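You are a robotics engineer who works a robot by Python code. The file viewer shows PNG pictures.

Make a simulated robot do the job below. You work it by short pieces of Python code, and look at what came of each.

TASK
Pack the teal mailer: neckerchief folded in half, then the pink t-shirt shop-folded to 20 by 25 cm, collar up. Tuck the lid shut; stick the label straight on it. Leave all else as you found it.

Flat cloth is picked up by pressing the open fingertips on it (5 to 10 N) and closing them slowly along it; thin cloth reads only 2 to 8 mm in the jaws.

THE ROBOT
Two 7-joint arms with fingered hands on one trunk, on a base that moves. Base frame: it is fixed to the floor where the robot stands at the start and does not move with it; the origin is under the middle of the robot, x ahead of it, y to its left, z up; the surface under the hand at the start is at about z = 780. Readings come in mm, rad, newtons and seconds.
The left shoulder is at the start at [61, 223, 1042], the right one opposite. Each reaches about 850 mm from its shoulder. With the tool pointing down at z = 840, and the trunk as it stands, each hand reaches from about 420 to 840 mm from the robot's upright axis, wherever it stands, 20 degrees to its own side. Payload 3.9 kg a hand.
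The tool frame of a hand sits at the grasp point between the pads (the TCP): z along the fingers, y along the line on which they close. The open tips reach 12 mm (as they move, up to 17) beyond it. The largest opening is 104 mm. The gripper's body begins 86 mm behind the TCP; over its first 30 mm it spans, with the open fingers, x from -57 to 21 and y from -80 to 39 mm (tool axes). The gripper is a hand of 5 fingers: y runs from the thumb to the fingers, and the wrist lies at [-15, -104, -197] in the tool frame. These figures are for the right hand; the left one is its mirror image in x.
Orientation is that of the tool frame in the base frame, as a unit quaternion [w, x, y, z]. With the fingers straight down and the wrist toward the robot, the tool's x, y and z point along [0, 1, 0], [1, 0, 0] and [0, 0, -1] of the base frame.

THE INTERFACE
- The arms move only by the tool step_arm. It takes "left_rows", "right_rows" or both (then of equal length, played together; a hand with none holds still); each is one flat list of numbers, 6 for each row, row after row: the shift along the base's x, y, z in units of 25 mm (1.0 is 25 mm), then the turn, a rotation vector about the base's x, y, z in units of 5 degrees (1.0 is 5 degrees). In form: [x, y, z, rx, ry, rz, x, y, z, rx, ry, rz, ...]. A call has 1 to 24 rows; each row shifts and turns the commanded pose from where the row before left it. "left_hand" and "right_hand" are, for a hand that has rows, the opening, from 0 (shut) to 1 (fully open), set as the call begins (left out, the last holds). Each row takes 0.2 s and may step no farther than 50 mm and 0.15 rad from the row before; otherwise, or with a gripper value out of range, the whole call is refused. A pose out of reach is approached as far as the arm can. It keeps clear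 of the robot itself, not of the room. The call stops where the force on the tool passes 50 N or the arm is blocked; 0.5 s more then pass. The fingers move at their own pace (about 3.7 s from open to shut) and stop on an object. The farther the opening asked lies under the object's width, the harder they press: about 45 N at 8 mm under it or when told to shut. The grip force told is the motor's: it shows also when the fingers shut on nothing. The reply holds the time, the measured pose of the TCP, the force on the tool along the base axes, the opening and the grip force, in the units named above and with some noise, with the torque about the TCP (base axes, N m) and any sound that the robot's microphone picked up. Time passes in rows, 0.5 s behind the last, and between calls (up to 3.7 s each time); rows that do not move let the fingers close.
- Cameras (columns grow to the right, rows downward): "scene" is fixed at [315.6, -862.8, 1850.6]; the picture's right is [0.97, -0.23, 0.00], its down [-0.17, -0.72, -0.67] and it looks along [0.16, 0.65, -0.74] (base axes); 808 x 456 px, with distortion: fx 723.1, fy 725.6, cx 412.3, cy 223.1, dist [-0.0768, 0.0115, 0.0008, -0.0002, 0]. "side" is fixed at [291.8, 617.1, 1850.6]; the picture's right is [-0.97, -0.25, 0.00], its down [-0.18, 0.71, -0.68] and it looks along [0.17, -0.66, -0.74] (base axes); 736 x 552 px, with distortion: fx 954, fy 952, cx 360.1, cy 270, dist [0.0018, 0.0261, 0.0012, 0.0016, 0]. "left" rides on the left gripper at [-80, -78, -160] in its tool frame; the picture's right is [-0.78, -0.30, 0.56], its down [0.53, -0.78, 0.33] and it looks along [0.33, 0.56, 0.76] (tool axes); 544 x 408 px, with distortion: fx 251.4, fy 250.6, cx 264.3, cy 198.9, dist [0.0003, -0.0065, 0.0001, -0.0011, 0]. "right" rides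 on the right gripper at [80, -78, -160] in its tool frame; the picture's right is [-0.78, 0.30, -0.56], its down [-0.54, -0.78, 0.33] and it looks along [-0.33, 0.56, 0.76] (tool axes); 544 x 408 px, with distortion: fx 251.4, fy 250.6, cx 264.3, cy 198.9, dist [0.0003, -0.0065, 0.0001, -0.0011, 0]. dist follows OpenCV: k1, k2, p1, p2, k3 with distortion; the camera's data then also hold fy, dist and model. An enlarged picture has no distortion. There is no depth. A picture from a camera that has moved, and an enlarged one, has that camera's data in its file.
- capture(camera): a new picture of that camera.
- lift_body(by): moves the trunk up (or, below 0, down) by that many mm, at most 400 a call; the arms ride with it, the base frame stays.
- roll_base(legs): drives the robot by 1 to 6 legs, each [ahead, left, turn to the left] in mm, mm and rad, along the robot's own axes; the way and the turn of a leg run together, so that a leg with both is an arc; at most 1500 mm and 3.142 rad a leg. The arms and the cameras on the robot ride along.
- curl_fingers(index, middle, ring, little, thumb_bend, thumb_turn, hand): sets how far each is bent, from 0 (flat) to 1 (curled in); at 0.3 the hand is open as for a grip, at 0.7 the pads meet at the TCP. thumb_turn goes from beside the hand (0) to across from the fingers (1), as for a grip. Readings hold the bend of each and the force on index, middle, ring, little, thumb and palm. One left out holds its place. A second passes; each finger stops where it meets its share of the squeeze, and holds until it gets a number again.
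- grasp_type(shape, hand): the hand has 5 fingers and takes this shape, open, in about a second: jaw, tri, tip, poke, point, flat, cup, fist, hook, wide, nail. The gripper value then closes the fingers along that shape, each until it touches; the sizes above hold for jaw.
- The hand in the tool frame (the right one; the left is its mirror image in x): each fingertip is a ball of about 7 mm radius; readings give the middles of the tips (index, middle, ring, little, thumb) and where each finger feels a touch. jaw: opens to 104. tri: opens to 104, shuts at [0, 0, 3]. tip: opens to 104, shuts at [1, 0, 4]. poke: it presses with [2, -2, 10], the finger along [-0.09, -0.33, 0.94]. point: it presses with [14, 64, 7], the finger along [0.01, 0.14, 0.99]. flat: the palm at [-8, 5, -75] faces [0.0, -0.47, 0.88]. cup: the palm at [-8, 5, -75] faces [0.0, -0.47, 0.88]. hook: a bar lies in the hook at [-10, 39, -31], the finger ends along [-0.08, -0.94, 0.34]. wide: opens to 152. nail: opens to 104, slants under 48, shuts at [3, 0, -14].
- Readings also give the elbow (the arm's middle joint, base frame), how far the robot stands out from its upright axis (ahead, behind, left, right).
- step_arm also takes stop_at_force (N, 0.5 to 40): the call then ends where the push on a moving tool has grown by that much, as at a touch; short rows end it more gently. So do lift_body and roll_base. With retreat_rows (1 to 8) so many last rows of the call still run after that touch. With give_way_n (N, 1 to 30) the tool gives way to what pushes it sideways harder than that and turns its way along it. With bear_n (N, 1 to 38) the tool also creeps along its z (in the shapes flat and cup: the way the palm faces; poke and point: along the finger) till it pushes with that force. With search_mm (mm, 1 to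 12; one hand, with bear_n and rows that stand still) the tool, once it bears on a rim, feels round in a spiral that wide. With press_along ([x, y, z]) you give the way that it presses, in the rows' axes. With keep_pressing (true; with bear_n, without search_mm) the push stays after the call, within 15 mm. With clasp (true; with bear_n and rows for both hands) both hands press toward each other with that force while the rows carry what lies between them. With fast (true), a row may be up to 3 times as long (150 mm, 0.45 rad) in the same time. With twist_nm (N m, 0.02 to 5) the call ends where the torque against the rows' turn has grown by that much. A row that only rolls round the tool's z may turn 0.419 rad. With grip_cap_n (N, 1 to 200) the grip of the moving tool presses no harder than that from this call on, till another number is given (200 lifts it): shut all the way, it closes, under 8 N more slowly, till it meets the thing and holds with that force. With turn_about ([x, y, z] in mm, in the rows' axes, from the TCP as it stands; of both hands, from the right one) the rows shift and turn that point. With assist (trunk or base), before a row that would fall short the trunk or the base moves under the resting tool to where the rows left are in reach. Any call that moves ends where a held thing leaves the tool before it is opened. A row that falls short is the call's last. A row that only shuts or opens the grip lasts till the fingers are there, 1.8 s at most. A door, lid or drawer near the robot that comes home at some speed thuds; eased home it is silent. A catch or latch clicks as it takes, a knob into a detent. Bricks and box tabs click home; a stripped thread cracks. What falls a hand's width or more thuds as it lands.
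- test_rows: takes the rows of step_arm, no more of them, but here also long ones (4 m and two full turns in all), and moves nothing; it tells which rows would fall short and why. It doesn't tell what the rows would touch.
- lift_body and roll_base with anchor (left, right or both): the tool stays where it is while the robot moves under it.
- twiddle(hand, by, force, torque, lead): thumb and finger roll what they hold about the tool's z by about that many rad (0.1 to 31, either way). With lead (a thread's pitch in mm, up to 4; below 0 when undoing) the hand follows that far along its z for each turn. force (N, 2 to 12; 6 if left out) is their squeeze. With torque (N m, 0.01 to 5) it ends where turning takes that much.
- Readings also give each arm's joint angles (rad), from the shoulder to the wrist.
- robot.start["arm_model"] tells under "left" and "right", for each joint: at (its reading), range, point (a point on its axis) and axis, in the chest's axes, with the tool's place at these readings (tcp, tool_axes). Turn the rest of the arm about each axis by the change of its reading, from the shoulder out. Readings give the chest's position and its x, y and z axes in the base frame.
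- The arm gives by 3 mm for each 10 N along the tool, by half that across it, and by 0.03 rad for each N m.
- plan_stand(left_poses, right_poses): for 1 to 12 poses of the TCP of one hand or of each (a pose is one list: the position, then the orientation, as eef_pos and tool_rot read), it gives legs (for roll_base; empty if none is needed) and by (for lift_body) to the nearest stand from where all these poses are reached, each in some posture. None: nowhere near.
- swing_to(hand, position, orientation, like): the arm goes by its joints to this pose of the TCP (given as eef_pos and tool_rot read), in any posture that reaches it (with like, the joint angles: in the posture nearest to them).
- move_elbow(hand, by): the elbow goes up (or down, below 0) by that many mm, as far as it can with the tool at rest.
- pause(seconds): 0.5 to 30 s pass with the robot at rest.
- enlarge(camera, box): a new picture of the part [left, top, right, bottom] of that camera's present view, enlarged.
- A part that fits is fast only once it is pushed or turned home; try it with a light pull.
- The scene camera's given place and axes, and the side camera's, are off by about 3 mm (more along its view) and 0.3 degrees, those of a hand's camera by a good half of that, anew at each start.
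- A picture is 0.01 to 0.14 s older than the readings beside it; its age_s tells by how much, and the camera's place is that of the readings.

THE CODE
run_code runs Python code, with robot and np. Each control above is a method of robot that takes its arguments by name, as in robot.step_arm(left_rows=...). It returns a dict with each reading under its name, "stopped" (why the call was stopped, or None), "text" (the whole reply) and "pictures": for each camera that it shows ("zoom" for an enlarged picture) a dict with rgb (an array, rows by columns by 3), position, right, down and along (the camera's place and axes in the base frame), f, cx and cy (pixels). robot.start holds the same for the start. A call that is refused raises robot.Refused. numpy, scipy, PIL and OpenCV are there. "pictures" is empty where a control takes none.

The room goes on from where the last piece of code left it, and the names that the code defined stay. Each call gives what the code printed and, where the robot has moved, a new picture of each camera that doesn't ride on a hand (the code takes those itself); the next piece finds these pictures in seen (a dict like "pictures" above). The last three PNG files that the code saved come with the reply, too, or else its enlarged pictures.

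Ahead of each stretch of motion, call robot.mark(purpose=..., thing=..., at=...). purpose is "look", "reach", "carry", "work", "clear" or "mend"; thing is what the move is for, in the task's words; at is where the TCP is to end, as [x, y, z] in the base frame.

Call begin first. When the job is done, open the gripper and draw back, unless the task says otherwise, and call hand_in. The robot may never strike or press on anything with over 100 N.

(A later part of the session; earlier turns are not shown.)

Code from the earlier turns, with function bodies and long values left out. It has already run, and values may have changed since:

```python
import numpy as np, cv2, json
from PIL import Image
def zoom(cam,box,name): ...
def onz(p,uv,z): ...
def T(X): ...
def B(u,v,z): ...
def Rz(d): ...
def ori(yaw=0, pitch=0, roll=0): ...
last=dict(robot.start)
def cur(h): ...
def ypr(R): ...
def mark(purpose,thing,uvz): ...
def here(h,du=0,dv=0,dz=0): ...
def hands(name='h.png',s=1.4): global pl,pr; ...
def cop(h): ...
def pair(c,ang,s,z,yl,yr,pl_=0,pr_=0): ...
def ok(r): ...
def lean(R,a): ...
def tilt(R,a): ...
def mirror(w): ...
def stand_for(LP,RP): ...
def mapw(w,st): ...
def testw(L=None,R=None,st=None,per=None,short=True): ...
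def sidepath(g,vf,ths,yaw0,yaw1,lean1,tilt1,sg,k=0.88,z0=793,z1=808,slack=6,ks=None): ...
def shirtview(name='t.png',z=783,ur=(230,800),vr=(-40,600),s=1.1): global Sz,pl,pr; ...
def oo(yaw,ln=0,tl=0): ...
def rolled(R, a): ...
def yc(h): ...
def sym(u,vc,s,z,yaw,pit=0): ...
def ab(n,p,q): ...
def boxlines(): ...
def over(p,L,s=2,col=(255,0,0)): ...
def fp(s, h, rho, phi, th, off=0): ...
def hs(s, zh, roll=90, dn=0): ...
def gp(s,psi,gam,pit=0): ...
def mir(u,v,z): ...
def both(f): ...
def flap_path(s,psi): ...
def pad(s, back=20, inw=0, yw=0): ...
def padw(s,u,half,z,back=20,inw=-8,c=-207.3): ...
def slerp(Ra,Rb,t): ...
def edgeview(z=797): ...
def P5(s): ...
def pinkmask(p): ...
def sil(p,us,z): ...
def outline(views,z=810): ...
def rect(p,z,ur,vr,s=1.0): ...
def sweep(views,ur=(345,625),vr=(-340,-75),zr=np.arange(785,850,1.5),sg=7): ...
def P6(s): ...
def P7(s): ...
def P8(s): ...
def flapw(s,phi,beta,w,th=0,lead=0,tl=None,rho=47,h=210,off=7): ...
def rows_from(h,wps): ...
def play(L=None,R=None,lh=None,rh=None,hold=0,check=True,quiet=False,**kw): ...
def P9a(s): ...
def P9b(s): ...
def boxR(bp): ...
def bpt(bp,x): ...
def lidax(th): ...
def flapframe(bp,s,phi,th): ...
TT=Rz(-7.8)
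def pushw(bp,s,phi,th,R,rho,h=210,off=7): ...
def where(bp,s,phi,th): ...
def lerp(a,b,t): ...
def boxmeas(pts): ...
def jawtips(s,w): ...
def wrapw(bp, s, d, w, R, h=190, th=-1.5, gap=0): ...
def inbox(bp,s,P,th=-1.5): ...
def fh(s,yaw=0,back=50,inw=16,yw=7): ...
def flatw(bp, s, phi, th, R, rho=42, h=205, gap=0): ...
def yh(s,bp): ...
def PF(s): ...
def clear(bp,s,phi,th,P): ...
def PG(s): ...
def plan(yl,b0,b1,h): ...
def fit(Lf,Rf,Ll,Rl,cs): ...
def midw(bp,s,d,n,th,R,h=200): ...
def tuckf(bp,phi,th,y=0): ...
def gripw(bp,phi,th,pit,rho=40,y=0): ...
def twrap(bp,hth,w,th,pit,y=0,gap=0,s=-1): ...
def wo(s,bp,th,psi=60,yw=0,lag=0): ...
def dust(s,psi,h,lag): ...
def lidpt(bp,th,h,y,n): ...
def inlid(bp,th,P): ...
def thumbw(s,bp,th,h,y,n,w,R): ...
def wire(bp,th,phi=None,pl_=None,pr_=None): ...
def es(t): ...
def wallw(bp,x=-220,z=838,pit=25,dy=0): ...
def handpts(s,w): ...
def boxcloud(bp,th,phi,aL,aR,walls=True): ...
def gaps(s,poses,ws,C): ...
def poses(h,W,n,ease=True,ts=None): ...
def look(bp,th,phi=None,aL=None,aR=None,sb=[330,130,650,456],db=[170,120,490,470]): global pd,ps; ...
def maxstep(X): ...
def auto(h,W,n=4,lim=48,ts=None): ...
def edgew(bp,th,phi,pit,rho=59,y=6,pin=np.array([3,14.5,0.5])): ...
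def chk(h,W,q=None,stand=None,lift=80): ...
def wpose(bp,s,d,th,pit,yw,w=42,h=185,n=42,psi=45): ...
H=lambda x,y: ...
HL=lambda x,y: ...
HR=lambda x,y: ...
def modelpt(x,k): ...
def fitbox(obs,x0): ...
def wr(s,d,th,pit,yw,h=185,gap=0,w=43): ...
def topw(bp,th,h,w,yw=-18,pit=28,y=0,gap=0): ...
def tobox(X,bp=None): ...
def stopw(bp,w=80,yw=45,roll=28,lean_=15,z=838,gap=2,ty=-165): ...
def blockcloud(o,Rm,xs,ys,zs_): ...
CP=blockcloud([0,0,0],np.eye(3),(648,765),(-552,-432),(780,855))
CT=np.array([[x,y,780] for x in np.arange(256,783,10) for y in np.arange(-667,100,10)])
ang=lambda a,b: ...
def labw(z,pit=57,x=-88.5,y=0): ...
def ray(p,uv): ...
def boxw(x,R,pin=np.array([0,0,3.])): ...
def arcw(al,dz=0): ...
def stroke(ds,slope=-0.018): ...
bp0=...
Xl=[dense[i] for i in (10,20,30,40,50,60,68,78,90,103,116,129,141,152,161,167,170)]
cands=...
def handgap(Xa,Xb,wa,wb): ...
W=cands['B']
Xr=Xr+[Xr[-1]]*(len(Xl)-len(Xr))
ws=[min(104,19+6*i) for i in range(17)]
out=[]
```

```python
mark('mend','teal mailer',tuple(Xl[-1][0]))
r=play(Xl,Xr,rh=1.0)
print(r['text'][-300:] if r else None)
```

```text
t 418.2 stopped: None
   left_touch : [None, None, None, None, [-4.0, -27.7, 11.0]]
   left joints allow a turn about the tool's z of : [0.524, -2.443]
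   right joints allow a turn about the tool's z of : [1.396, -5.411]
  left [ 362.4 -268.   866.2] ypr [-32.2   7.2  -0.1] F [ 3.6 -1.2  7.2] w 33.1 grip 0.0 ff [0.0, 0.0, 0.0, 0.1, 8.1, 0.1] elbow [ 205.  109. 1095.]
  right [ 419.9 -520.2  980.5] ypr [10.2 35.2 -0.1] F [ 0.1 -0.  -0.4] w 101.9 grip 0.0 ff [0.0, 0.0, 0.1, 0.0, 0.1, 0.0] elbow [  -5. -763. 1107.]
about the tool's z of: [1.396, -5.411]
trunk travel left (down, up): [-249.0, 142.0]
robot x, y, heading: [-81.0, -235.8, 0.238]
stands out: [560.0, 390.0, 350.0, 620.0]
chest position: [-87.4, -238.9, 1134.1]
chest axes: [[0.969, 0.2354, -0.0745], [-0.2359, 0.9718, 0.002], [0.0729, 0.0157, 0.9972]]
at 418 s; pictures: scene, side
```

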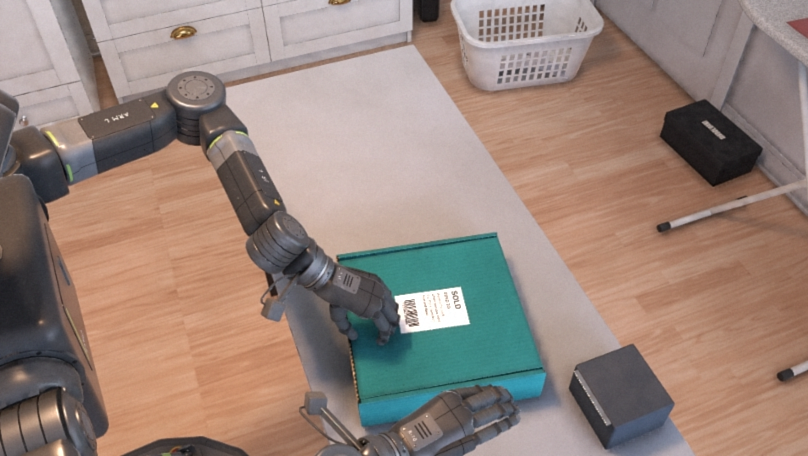

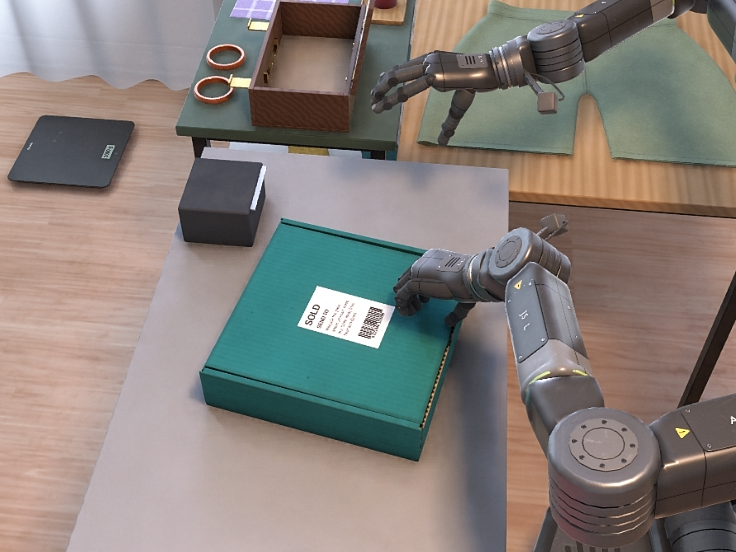

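```python
pa=zoom('scene',[300,200,590,450],'a.png'); pb=zoom('side',[170,200,500,480],'b.png')
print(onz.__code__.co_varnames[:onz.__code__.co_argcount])
```

```text
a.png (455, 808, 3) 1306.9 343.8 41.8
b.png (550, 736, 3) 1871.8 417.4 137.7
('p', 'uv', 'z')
at 418 s; pictures: a.png, b.png
```

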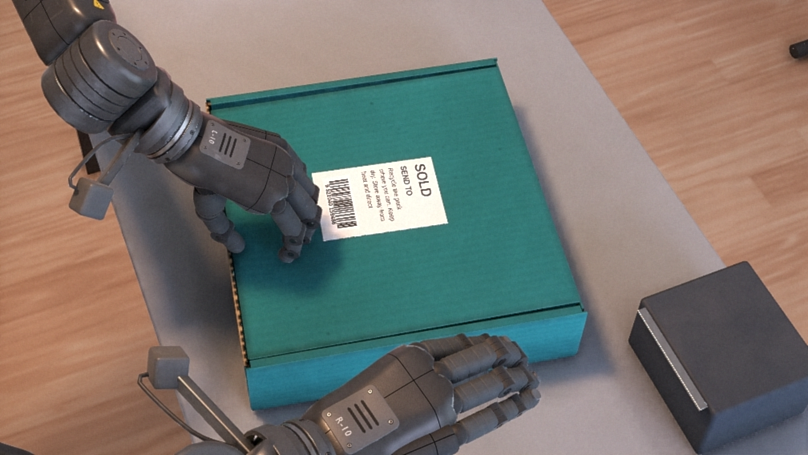

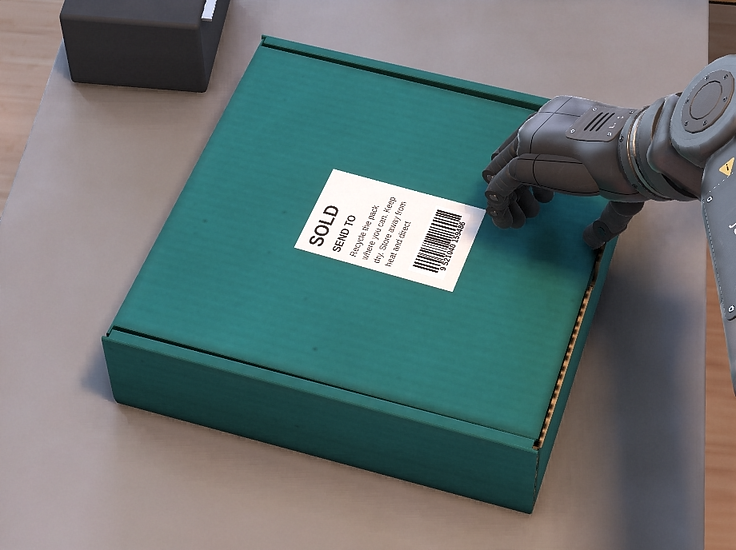

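```python
A=np.array([T(onz(pa,uv,858)) for uv in [(207,100),(496,59),(586,312),(245,369)]])
Bq=np.array([T(onz(pb,uv,858)) for uv in [(535,449),(102,337),(263,36)]])
print(A.round(),A.mean(0).round(), np.degrees(np.arctan2(*(A[1]-A[0])[1::-1])),np.degrees(np.arctan2(*(A[2]-A[3])[1::-1])))
print(Bq.round(),((Bq[0]+Bq[2])/2).round(), np.degrees(np.arctan2(*(Bq[1]-Bq[0])[1::-1])))
L=np.array([T(onz(pb,uv,856)) for uv in [(453,292),(294,248),(333,169),(485,210)]])
print(L.round(),L.mean(0).round(),np.degrees(np.arctan2(*(L[1]-L[0])[1::-1])),np.degrees(np.arctan2(*(L[2]-L[3])[1::-1])))
```

```text
[[ 370.  -81.  858.]
 [ 659. -136.  858.]
 [ 604. -428.  858.]
 [ 313. -372.  858.]] [ 487. -254.  858.] -10.813447678148457 -10.855634241184264
[[ 373.  -83.  858.]
 [ 662. -138.  858.]
 [ 604. -429.  858.]] [ 489. -256.  858.] -10.70949805143271
[[ 437. -202.  856.]
 [ 549. -228.  856.]
 [ 533. -303.  856.]
 [ 422. -277.  856.]] [ 485. -252.  856.] -12.9124670079273 -13.194436756562041
at 418 s; pictures: none, as the robot has not moved
```

```python
bp0=(488+147*np.cos(np.radians(-10.8)),-255+147*np.sin(np.radians(-10.8)),-10.8)
RP=ori(-2,8,0)
X1=poses('right',[((470,-478,905),ori(2,16,0)),((484,-452,845),RP),((486,-436,836),RP)],8)[1:]
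s=np.array([.06,.17,.32,.5,.68,.83,.94,1.0])
X2=[(np.array([486,-436,836.])+k*np.array([-8,70,0.]),RP) for k in s]
Xr=X1+X2
RL=cur('left')[1]
Xl=poses('left',[((362,-266,892),RL),((372,-215,935),ori(-29,11,0)),((400,-90,980),ori(-22,19,0)),((420,30,1000),ori(-15,25,0))],len(Xr))[1:]
print(len(Xl),len(Xr),maxstep([here('right')]+Xr),maxstep([here('left')]+Xl))
for (p,R),(q,S) in zip(Xl,Xr): print(np.round(p),np.round(q),np.round(ypr(S)))
t=robot.test_rows(left_rows=rows_from('left',Xl),right_rows=rows_from('right',Xr)); print(t['text'][:600])
print(handgap(Xl,Xr,[min(104,33+6*i) for i in range(len(Xl))],[104]*len(Xr)))
print(gaps(-1,Xr,[104]*len(Xr),CP)); print(gaps(-1,Xr,[104]*len(Xr),CT))
out=[]
for q,S in Xr:
    Q,sr=handpts(-1,104); Q=np.array(q)+Q@(TT@S).T
    Qb=(Q-np.array([bp0[0],bp0[1],0]))@Rz(bp0[2])
    d=np.linalg.norm(np.maximum(0,np.maximum(np.array([-295,-149,780])-Qb,Qb-np.array([0,149,859]))),axis=1)-sr
    out.append((int(d.min()),int(d.argmin())))
print(out)
```

```text
16 16 (np.float64(36.52081598212172), np.float64(7.437254372961721)) (np.float64(35.470551165720565), np.float64(2.73166585758635))
[ 362. -268.  876.] [ 427. -516.  973.] [ 9. 33.  0.]
[ 362. -267.  887.] [ 438. -508.  960.] [ 8. 30.  0.]
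[ 362. -264.  899.] [ 453. -496.  939.] [ 6. 24.  0.]
[ 365. -251.  913.] [ 468. -481.  911.] [ 3. 17.  0.]
[ 369. -228.  928.] [ 478. -468.  878.] [ 0. 13.  0.]
[ 375. -202.  942.] [ 483. -457.  852.] [-1.  9.  0.]
[ 382. -173.  955.] [ 485. -446.  841.] [-2.  8.  0.]
[ 389. -140.  966.] [ 486. -436.  836.] [-2.  8.  0.]
[ 397. -107.  976.] [ 486. -432.  836.] [-2.  8.  0.]
[403. -76. 983.] [ 485. -424.  836.] [-2.  8.  0.]
[408. -48. 989.] [ 483. -414.  836.] [-2.  8.  0.]
[412. -24. 993.] [ 482. -401.  836.] [-2.  8.  0.]
[415.  -5. 996.] [ 481. -388.  836.] [-2.  8.  0.]
[417.  10. 998.] [ 479. -378.  836.] [-2.  8.  0.]
[419.  21. 999.] [ 478. -370.  836.] [-2.  8.  0.]
[ 420.   30. 1000.] [ 478. -366.  836.] [-2.  8.  0.]
every row is in reach
left fingertips at the last pose, as now bent (base frame): [[431.0, 79.0, 1002.0], [433.0, 96.0, 1002.0], [435.0, 112.0, 1006.0], [433.0, 127.0, 1018.0], [389.0, 90.0, 984.0]]
right fingertips at the last pose, as now bent (base frame): [[581.0, -286.0, 841.0], [583.0, -302.0, 840.0], [585.0, -318.0, 843.0], [582.0, -335.0, 863.0], [464.0, -303.0, 826.0]]
[140, 130, 123, 115, 115, 118, 136, 161, 192, 218, 238, 252, 261, 267, 271, 277]
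[(214, 4), (194, 4), (164, 4), (131, 4), (107, 4), (95, 1), (91, 2), (88, 2), (89, 2), (90, 6), (91, 6), (93, 14), (94, 14), (96, 14), (97, 14), (99, 14)]
[(150, 16), (141, 16), (124, 16), (103, 16), (75, 16), (52, 16), (42, 16), (37, 16), (37, 16), (37, 16), (37, 16), (37, 16), (37, 16), (37, 16), (37, 16), (37, 16)]
[(149, 16), (135, 16), (113, 16), (78, 0), (44, 0), (26, 0), (15, 0), (4, 1), (0, 1), (-6, 1), (-9, 0), (-9, 0), (-10, 18), (-10, 18), (-10, 18), (-10, 18)]
at 418 s; pictures: scene, side
```

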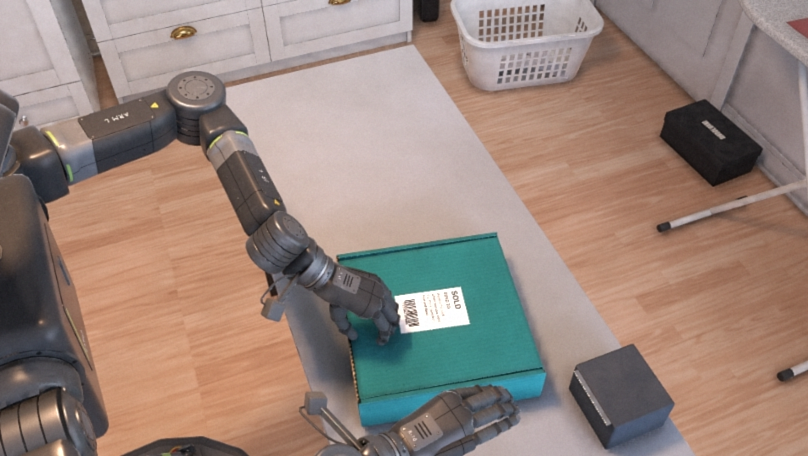

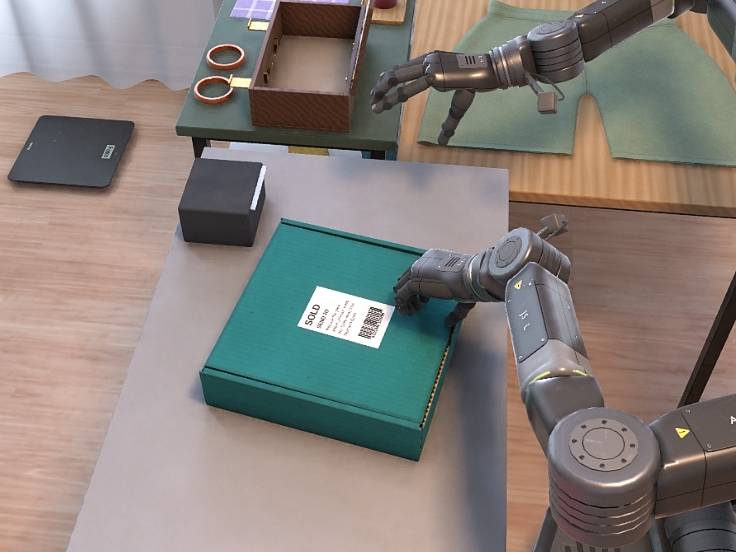

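```python
mark('mend','teal mailer',tuple(Xr[-1][0]))
r=play(Xl,Xr,lh=1.0)
pa=zoom('scene',[280,180,570,430],'a.png'); pb=zoom('side',[190,220,510,500],'b.png')
```

```text
t 422.8 stopped: None
   left joints allow a turn about the tool's z of : [0.349, -2.269]
   right joints allow a turn about the tool's z of : [1.047, -3.491]
  left [418.   31.7 996. ] ypr [-15.1  24.6   0. ] F [-0.2  0.  -0.5] w 99.0 grip 0.2 ff [0.0, 0.0, 0.0, 0.0, 0.0, 0.0] elbow [  31.  302. 1133.]
  right [ 477.2 -365.6  836.1] ypr [-1.9  7.5 -0.2] F [-0.2  0.  -0.6] w 101.2 grip 0.1 ff [0.1, 0.0, 0.0, 0.0, 0.0, 0.0] elbow [ 152. -591.  929.]
a.png (455, 808, 3) 1310.4 380.5 78.1
b.png (550, 736, 3) 1871.8 388.0 98.4
at 423 s; pictures: scene, side, a.png, b.png
```

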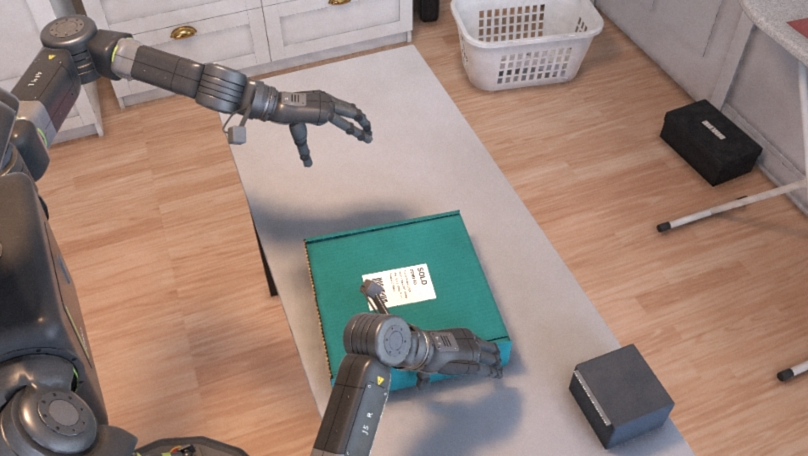

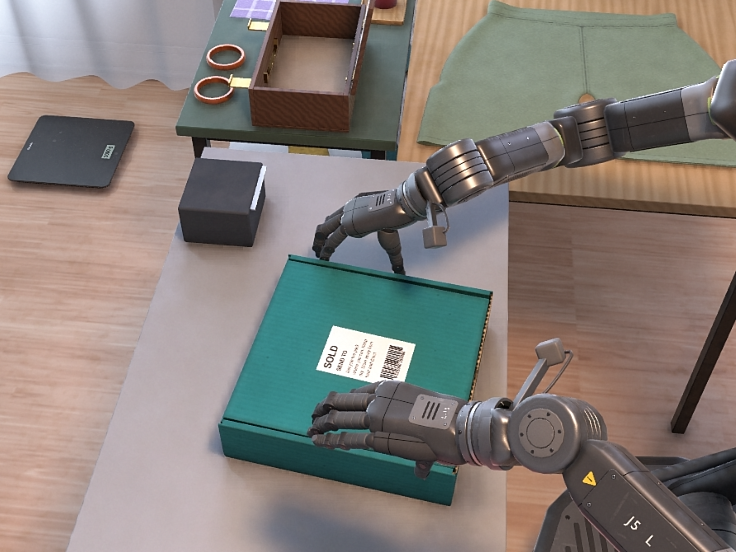

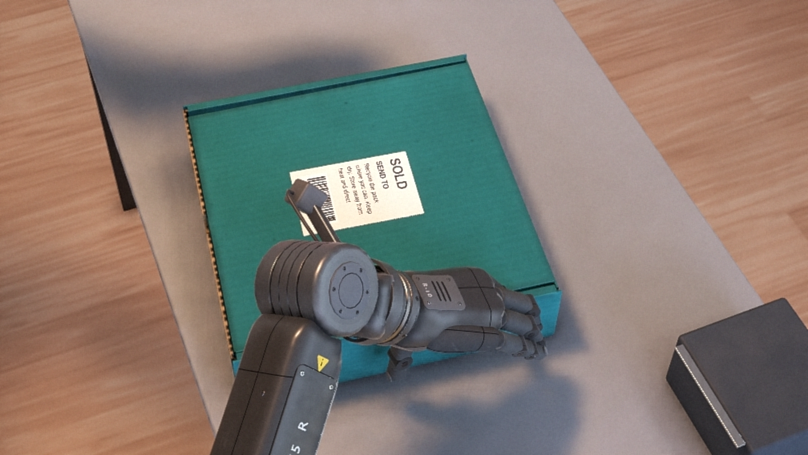

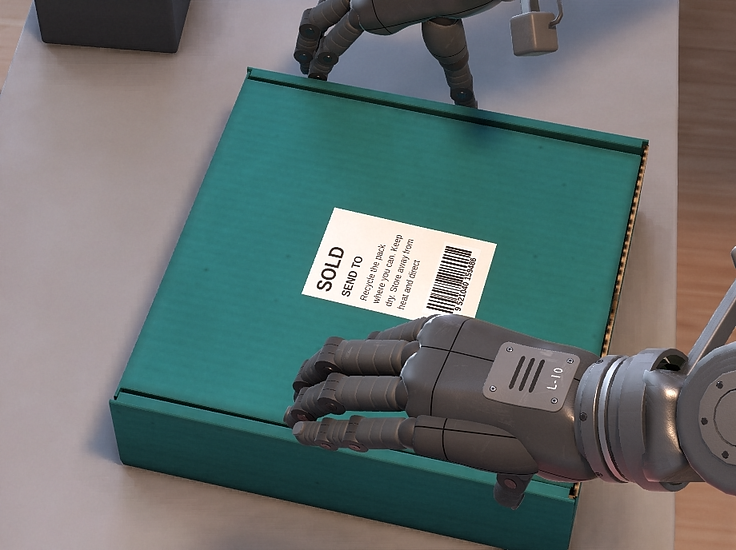

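```python
A=np.array([T(onz(pa,uv,858)) for uv in [(184,106),(466,55),(560,290)]])
print(A.round(),((A[0]+A[2])/2).round(), np.degrees(np.arctan2(*(A[1]-A[0])[1::-1])))
Bq=np.array([T(onz(pb,uv,858)) for uv in [(577,497),(110,402),(248,68),(648,141)]])
print(Bq.round(),Bq.mean(0).round(), np.degrees(np.arctan2(*(Bq[1]-Bq[0])[1::-1])))
Xr=poses('right',[((474,-384,846),RP),((455,-440,905),ori(3,18,0)),((420,-520,990),ori(10,32,0))],9)[1:]
print(maxstep([here('right')]+Xr)); print([np.round(p).tolist() for p,R in Xr])
print(robot.test_rows(right_rows=rows_from('right',Xr))['text'][:200])
```

```text
[[ 327.  -21.  858.]
 [ 619.  -60.  858.]
 [ 580. -354.  858.]] [ 454. -188.  858.] -7.585649345913061
[[ 326.  -26.  858.]
 [ 620.  -61.  858.]
 [ 581. -356.  858.]
 [ 289. -318.  858.]] [ 454. -190.  858.] -6.745992688274588
(np.float64(39.97861928581327), np.float64(5.187137994116093))
[[476.0, -376.0, 841.0], [473.0, -390.0, 850.0], [467.0, -409.0, 869.0], [458.0, -433.0, 897.0], [448.0, -459.0, 925.0], [437.0, -483.0, 951.0], [429.0, -501.0, 970.0], [424.0, -513.0, 982.0], [420.0, -520.0, 990.0]]
every row is in reach
right fingertips at the last pose, as now bent (base frame): [[531.0, -437.0, 1015.0], [540.0, -453.0, 1018.0], [544.0, -468.0, 1021.0], [537.0, -487.0, 1037.0], [440.0, -473.0,
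at 423 s; pictures: scene, side
```

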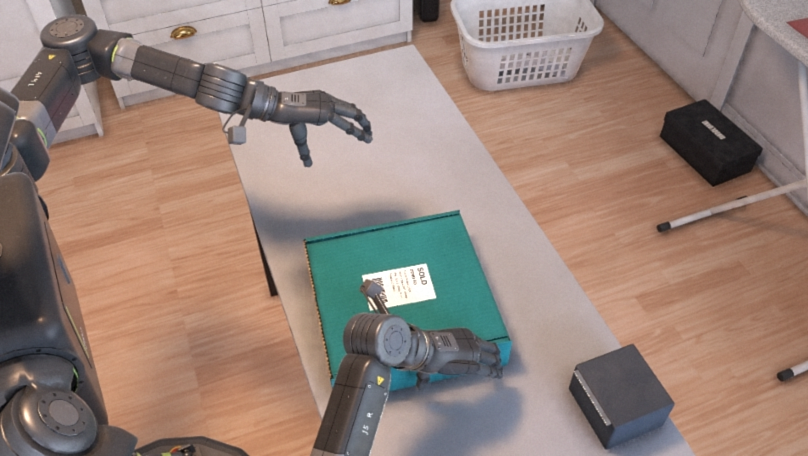

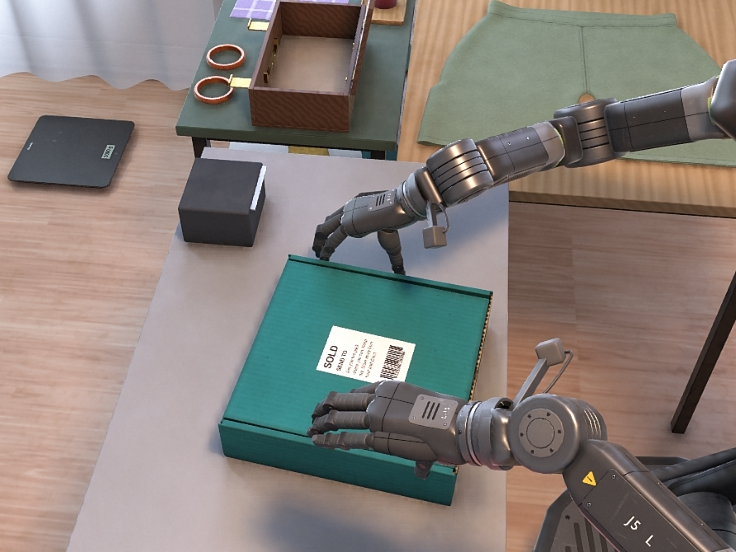

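```python
mark('clear','teal mailer',tuple(Xr[-1][0]))
r=play(None,Xr)
pa=zoom('scene',[280,190,540,410],'a.png'); pb=zoom('side',[200,230,510,510],'b.png')
hands('c.png')
```

```text
t 425.2 stopped: None
   right joints allow a turn about the tool's z of : [1.222, -5.585]
  right [ 420.5 -520.4  990.4] ypr [ 9.8 32.3  0.2] F [0.7 0.  0.1] w 104.0 grip 0.1 ff [0.0, 0.0, 0.1, 0.0, 0.1, 0.1] elbow [-1.000e+00 -7.620e+02  1.102e+03]
a.png (455, 808, 3) 1492.2 408.6 68.1
b.png (550, 736, 3) 1872.3 378.2 78.6
at 425 s; pictures: scene, side, a.png, b.png, c.png
```

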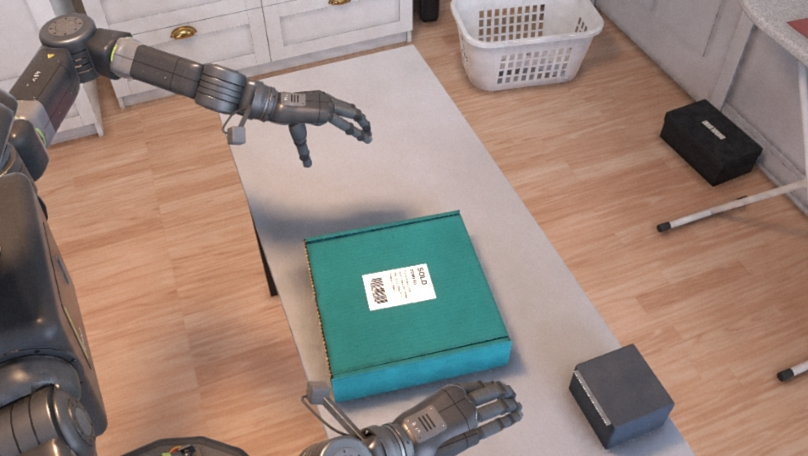

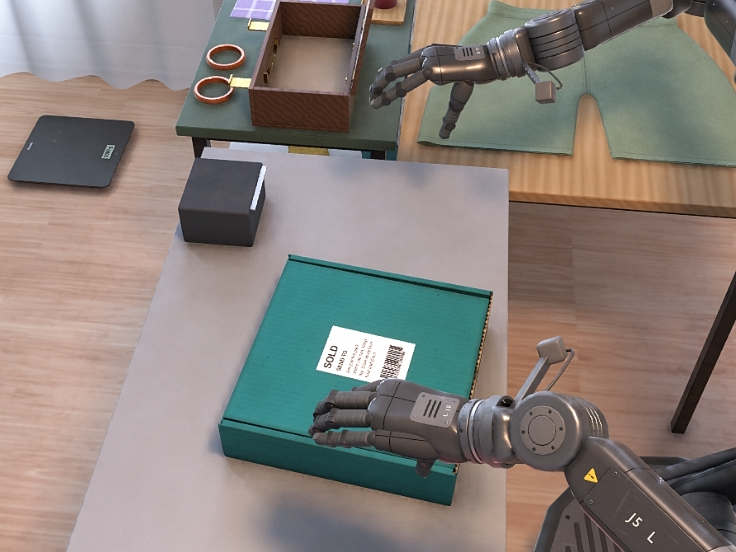

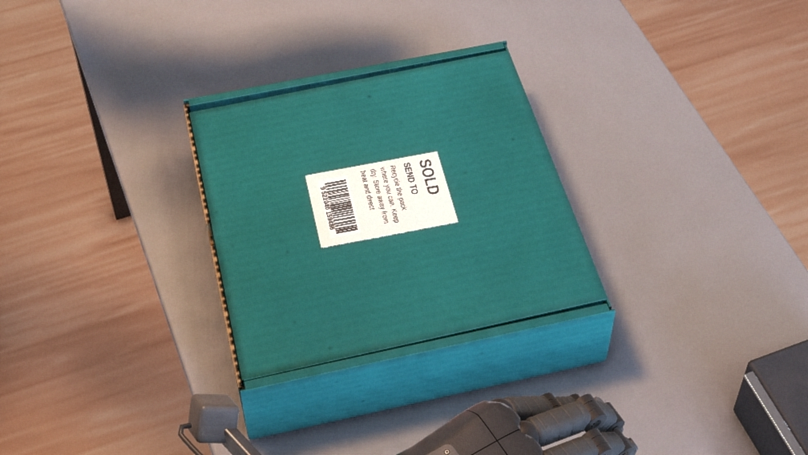

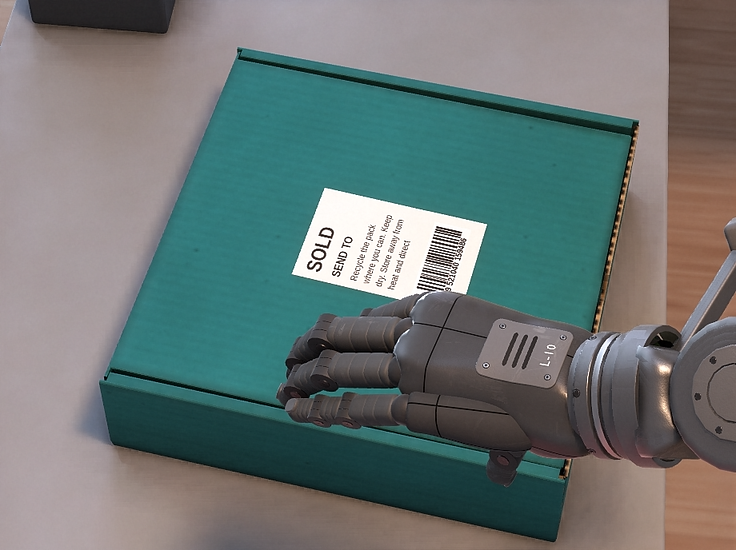

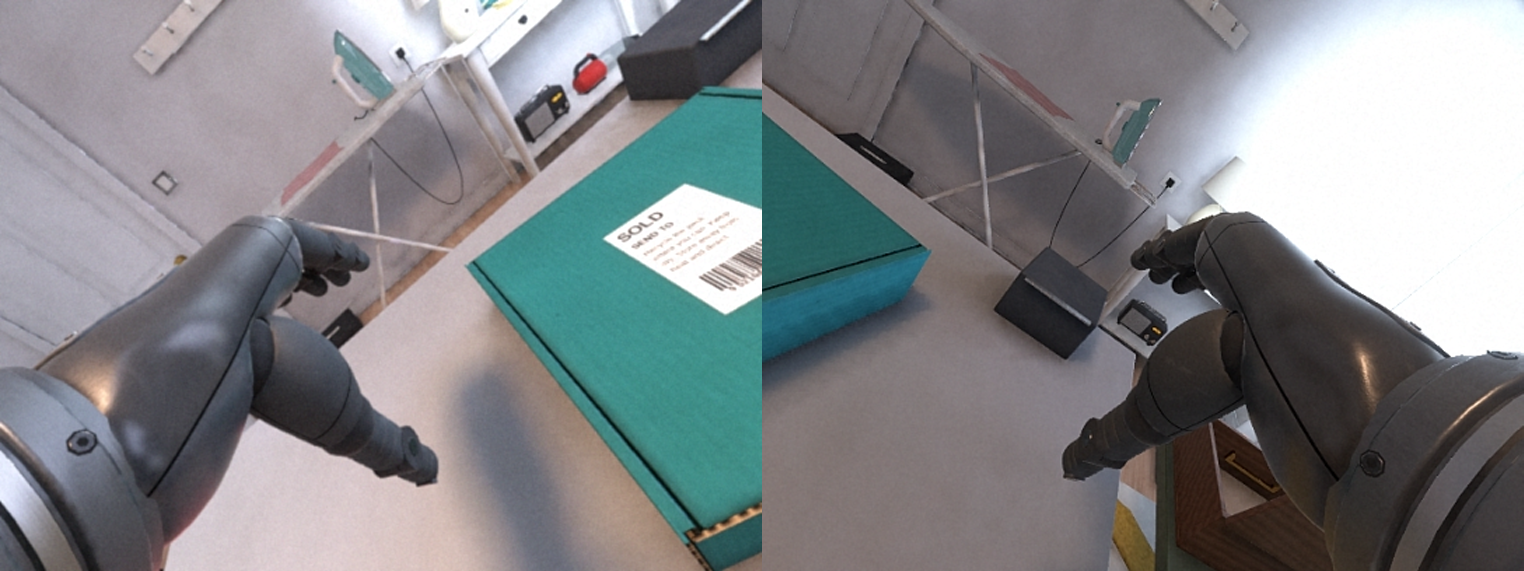

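```python
A=np.array([T(onz(pa,uv,858)) for uv in [(184,101),(506,42),(614,310),(240,391)]])
L=np.array([T(onz(pa,uv,856)) for uv in [(305,175),(437,151),(458,222),(322,248)]])
ang=lambda Q:np.mean([np.degrees(np.arctan2(*(Q[1]-Q[0])[1::-1])),np.degrees(np.arctan2(*(Q[2]-Q[3])[1::-1]))])
print(A.mean(0).round(),round(ang(A),1),L.mean(0).round(),round(ang(L),1))
s0=robot.start['pictures']
now={c:robot.capture(camera=c)['pictures'][c]['rgb'] for c in ('scene','side')}
Image.fromarray(np.vstack([s0['scene']['rgb'],now['scene']])).save('a.png')
Image.fromarray(np.hstack([s0['side']['rgb'],now['side']])).save('b.png')
```

```text
[ 453. -189.  858.] -7.4 [ 450. -184.  856.] -8.2
at 425 s; pictures: a.png, b.png
```

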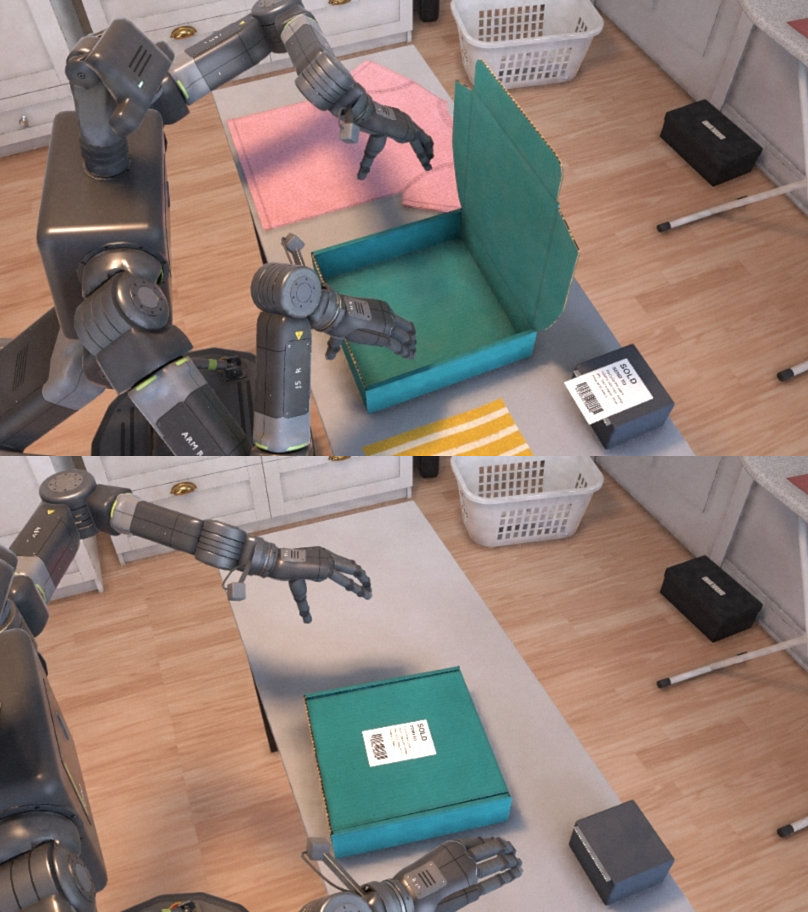

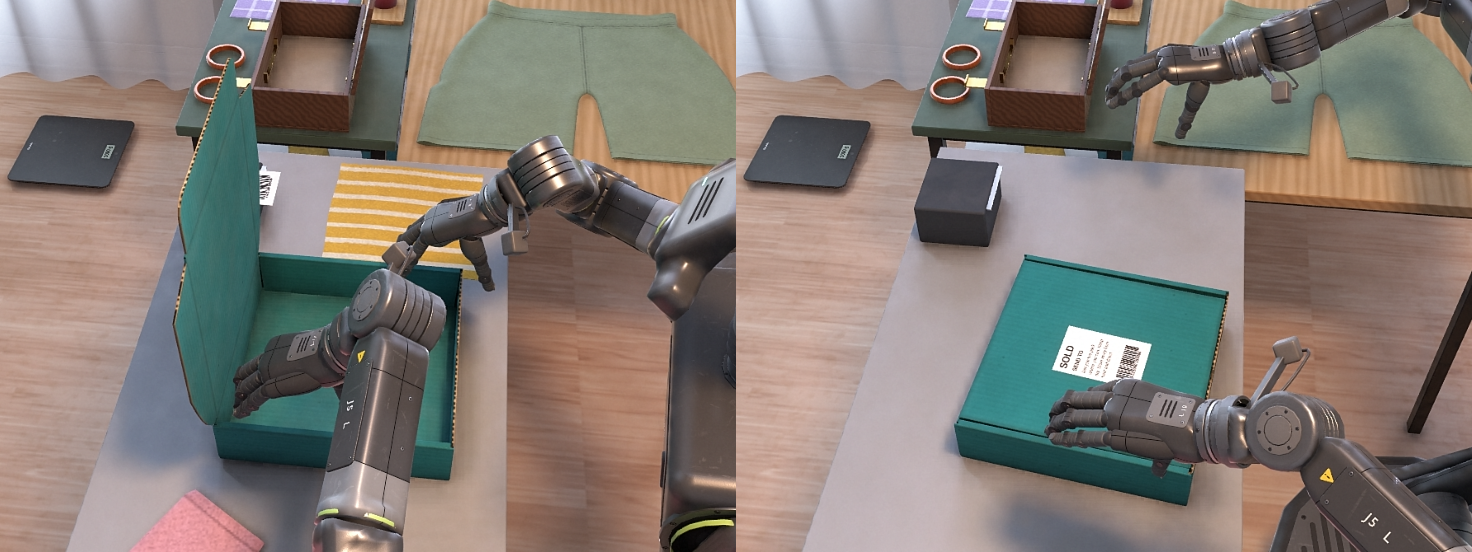

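Request:
hand_in()

```text
Handed in.
```

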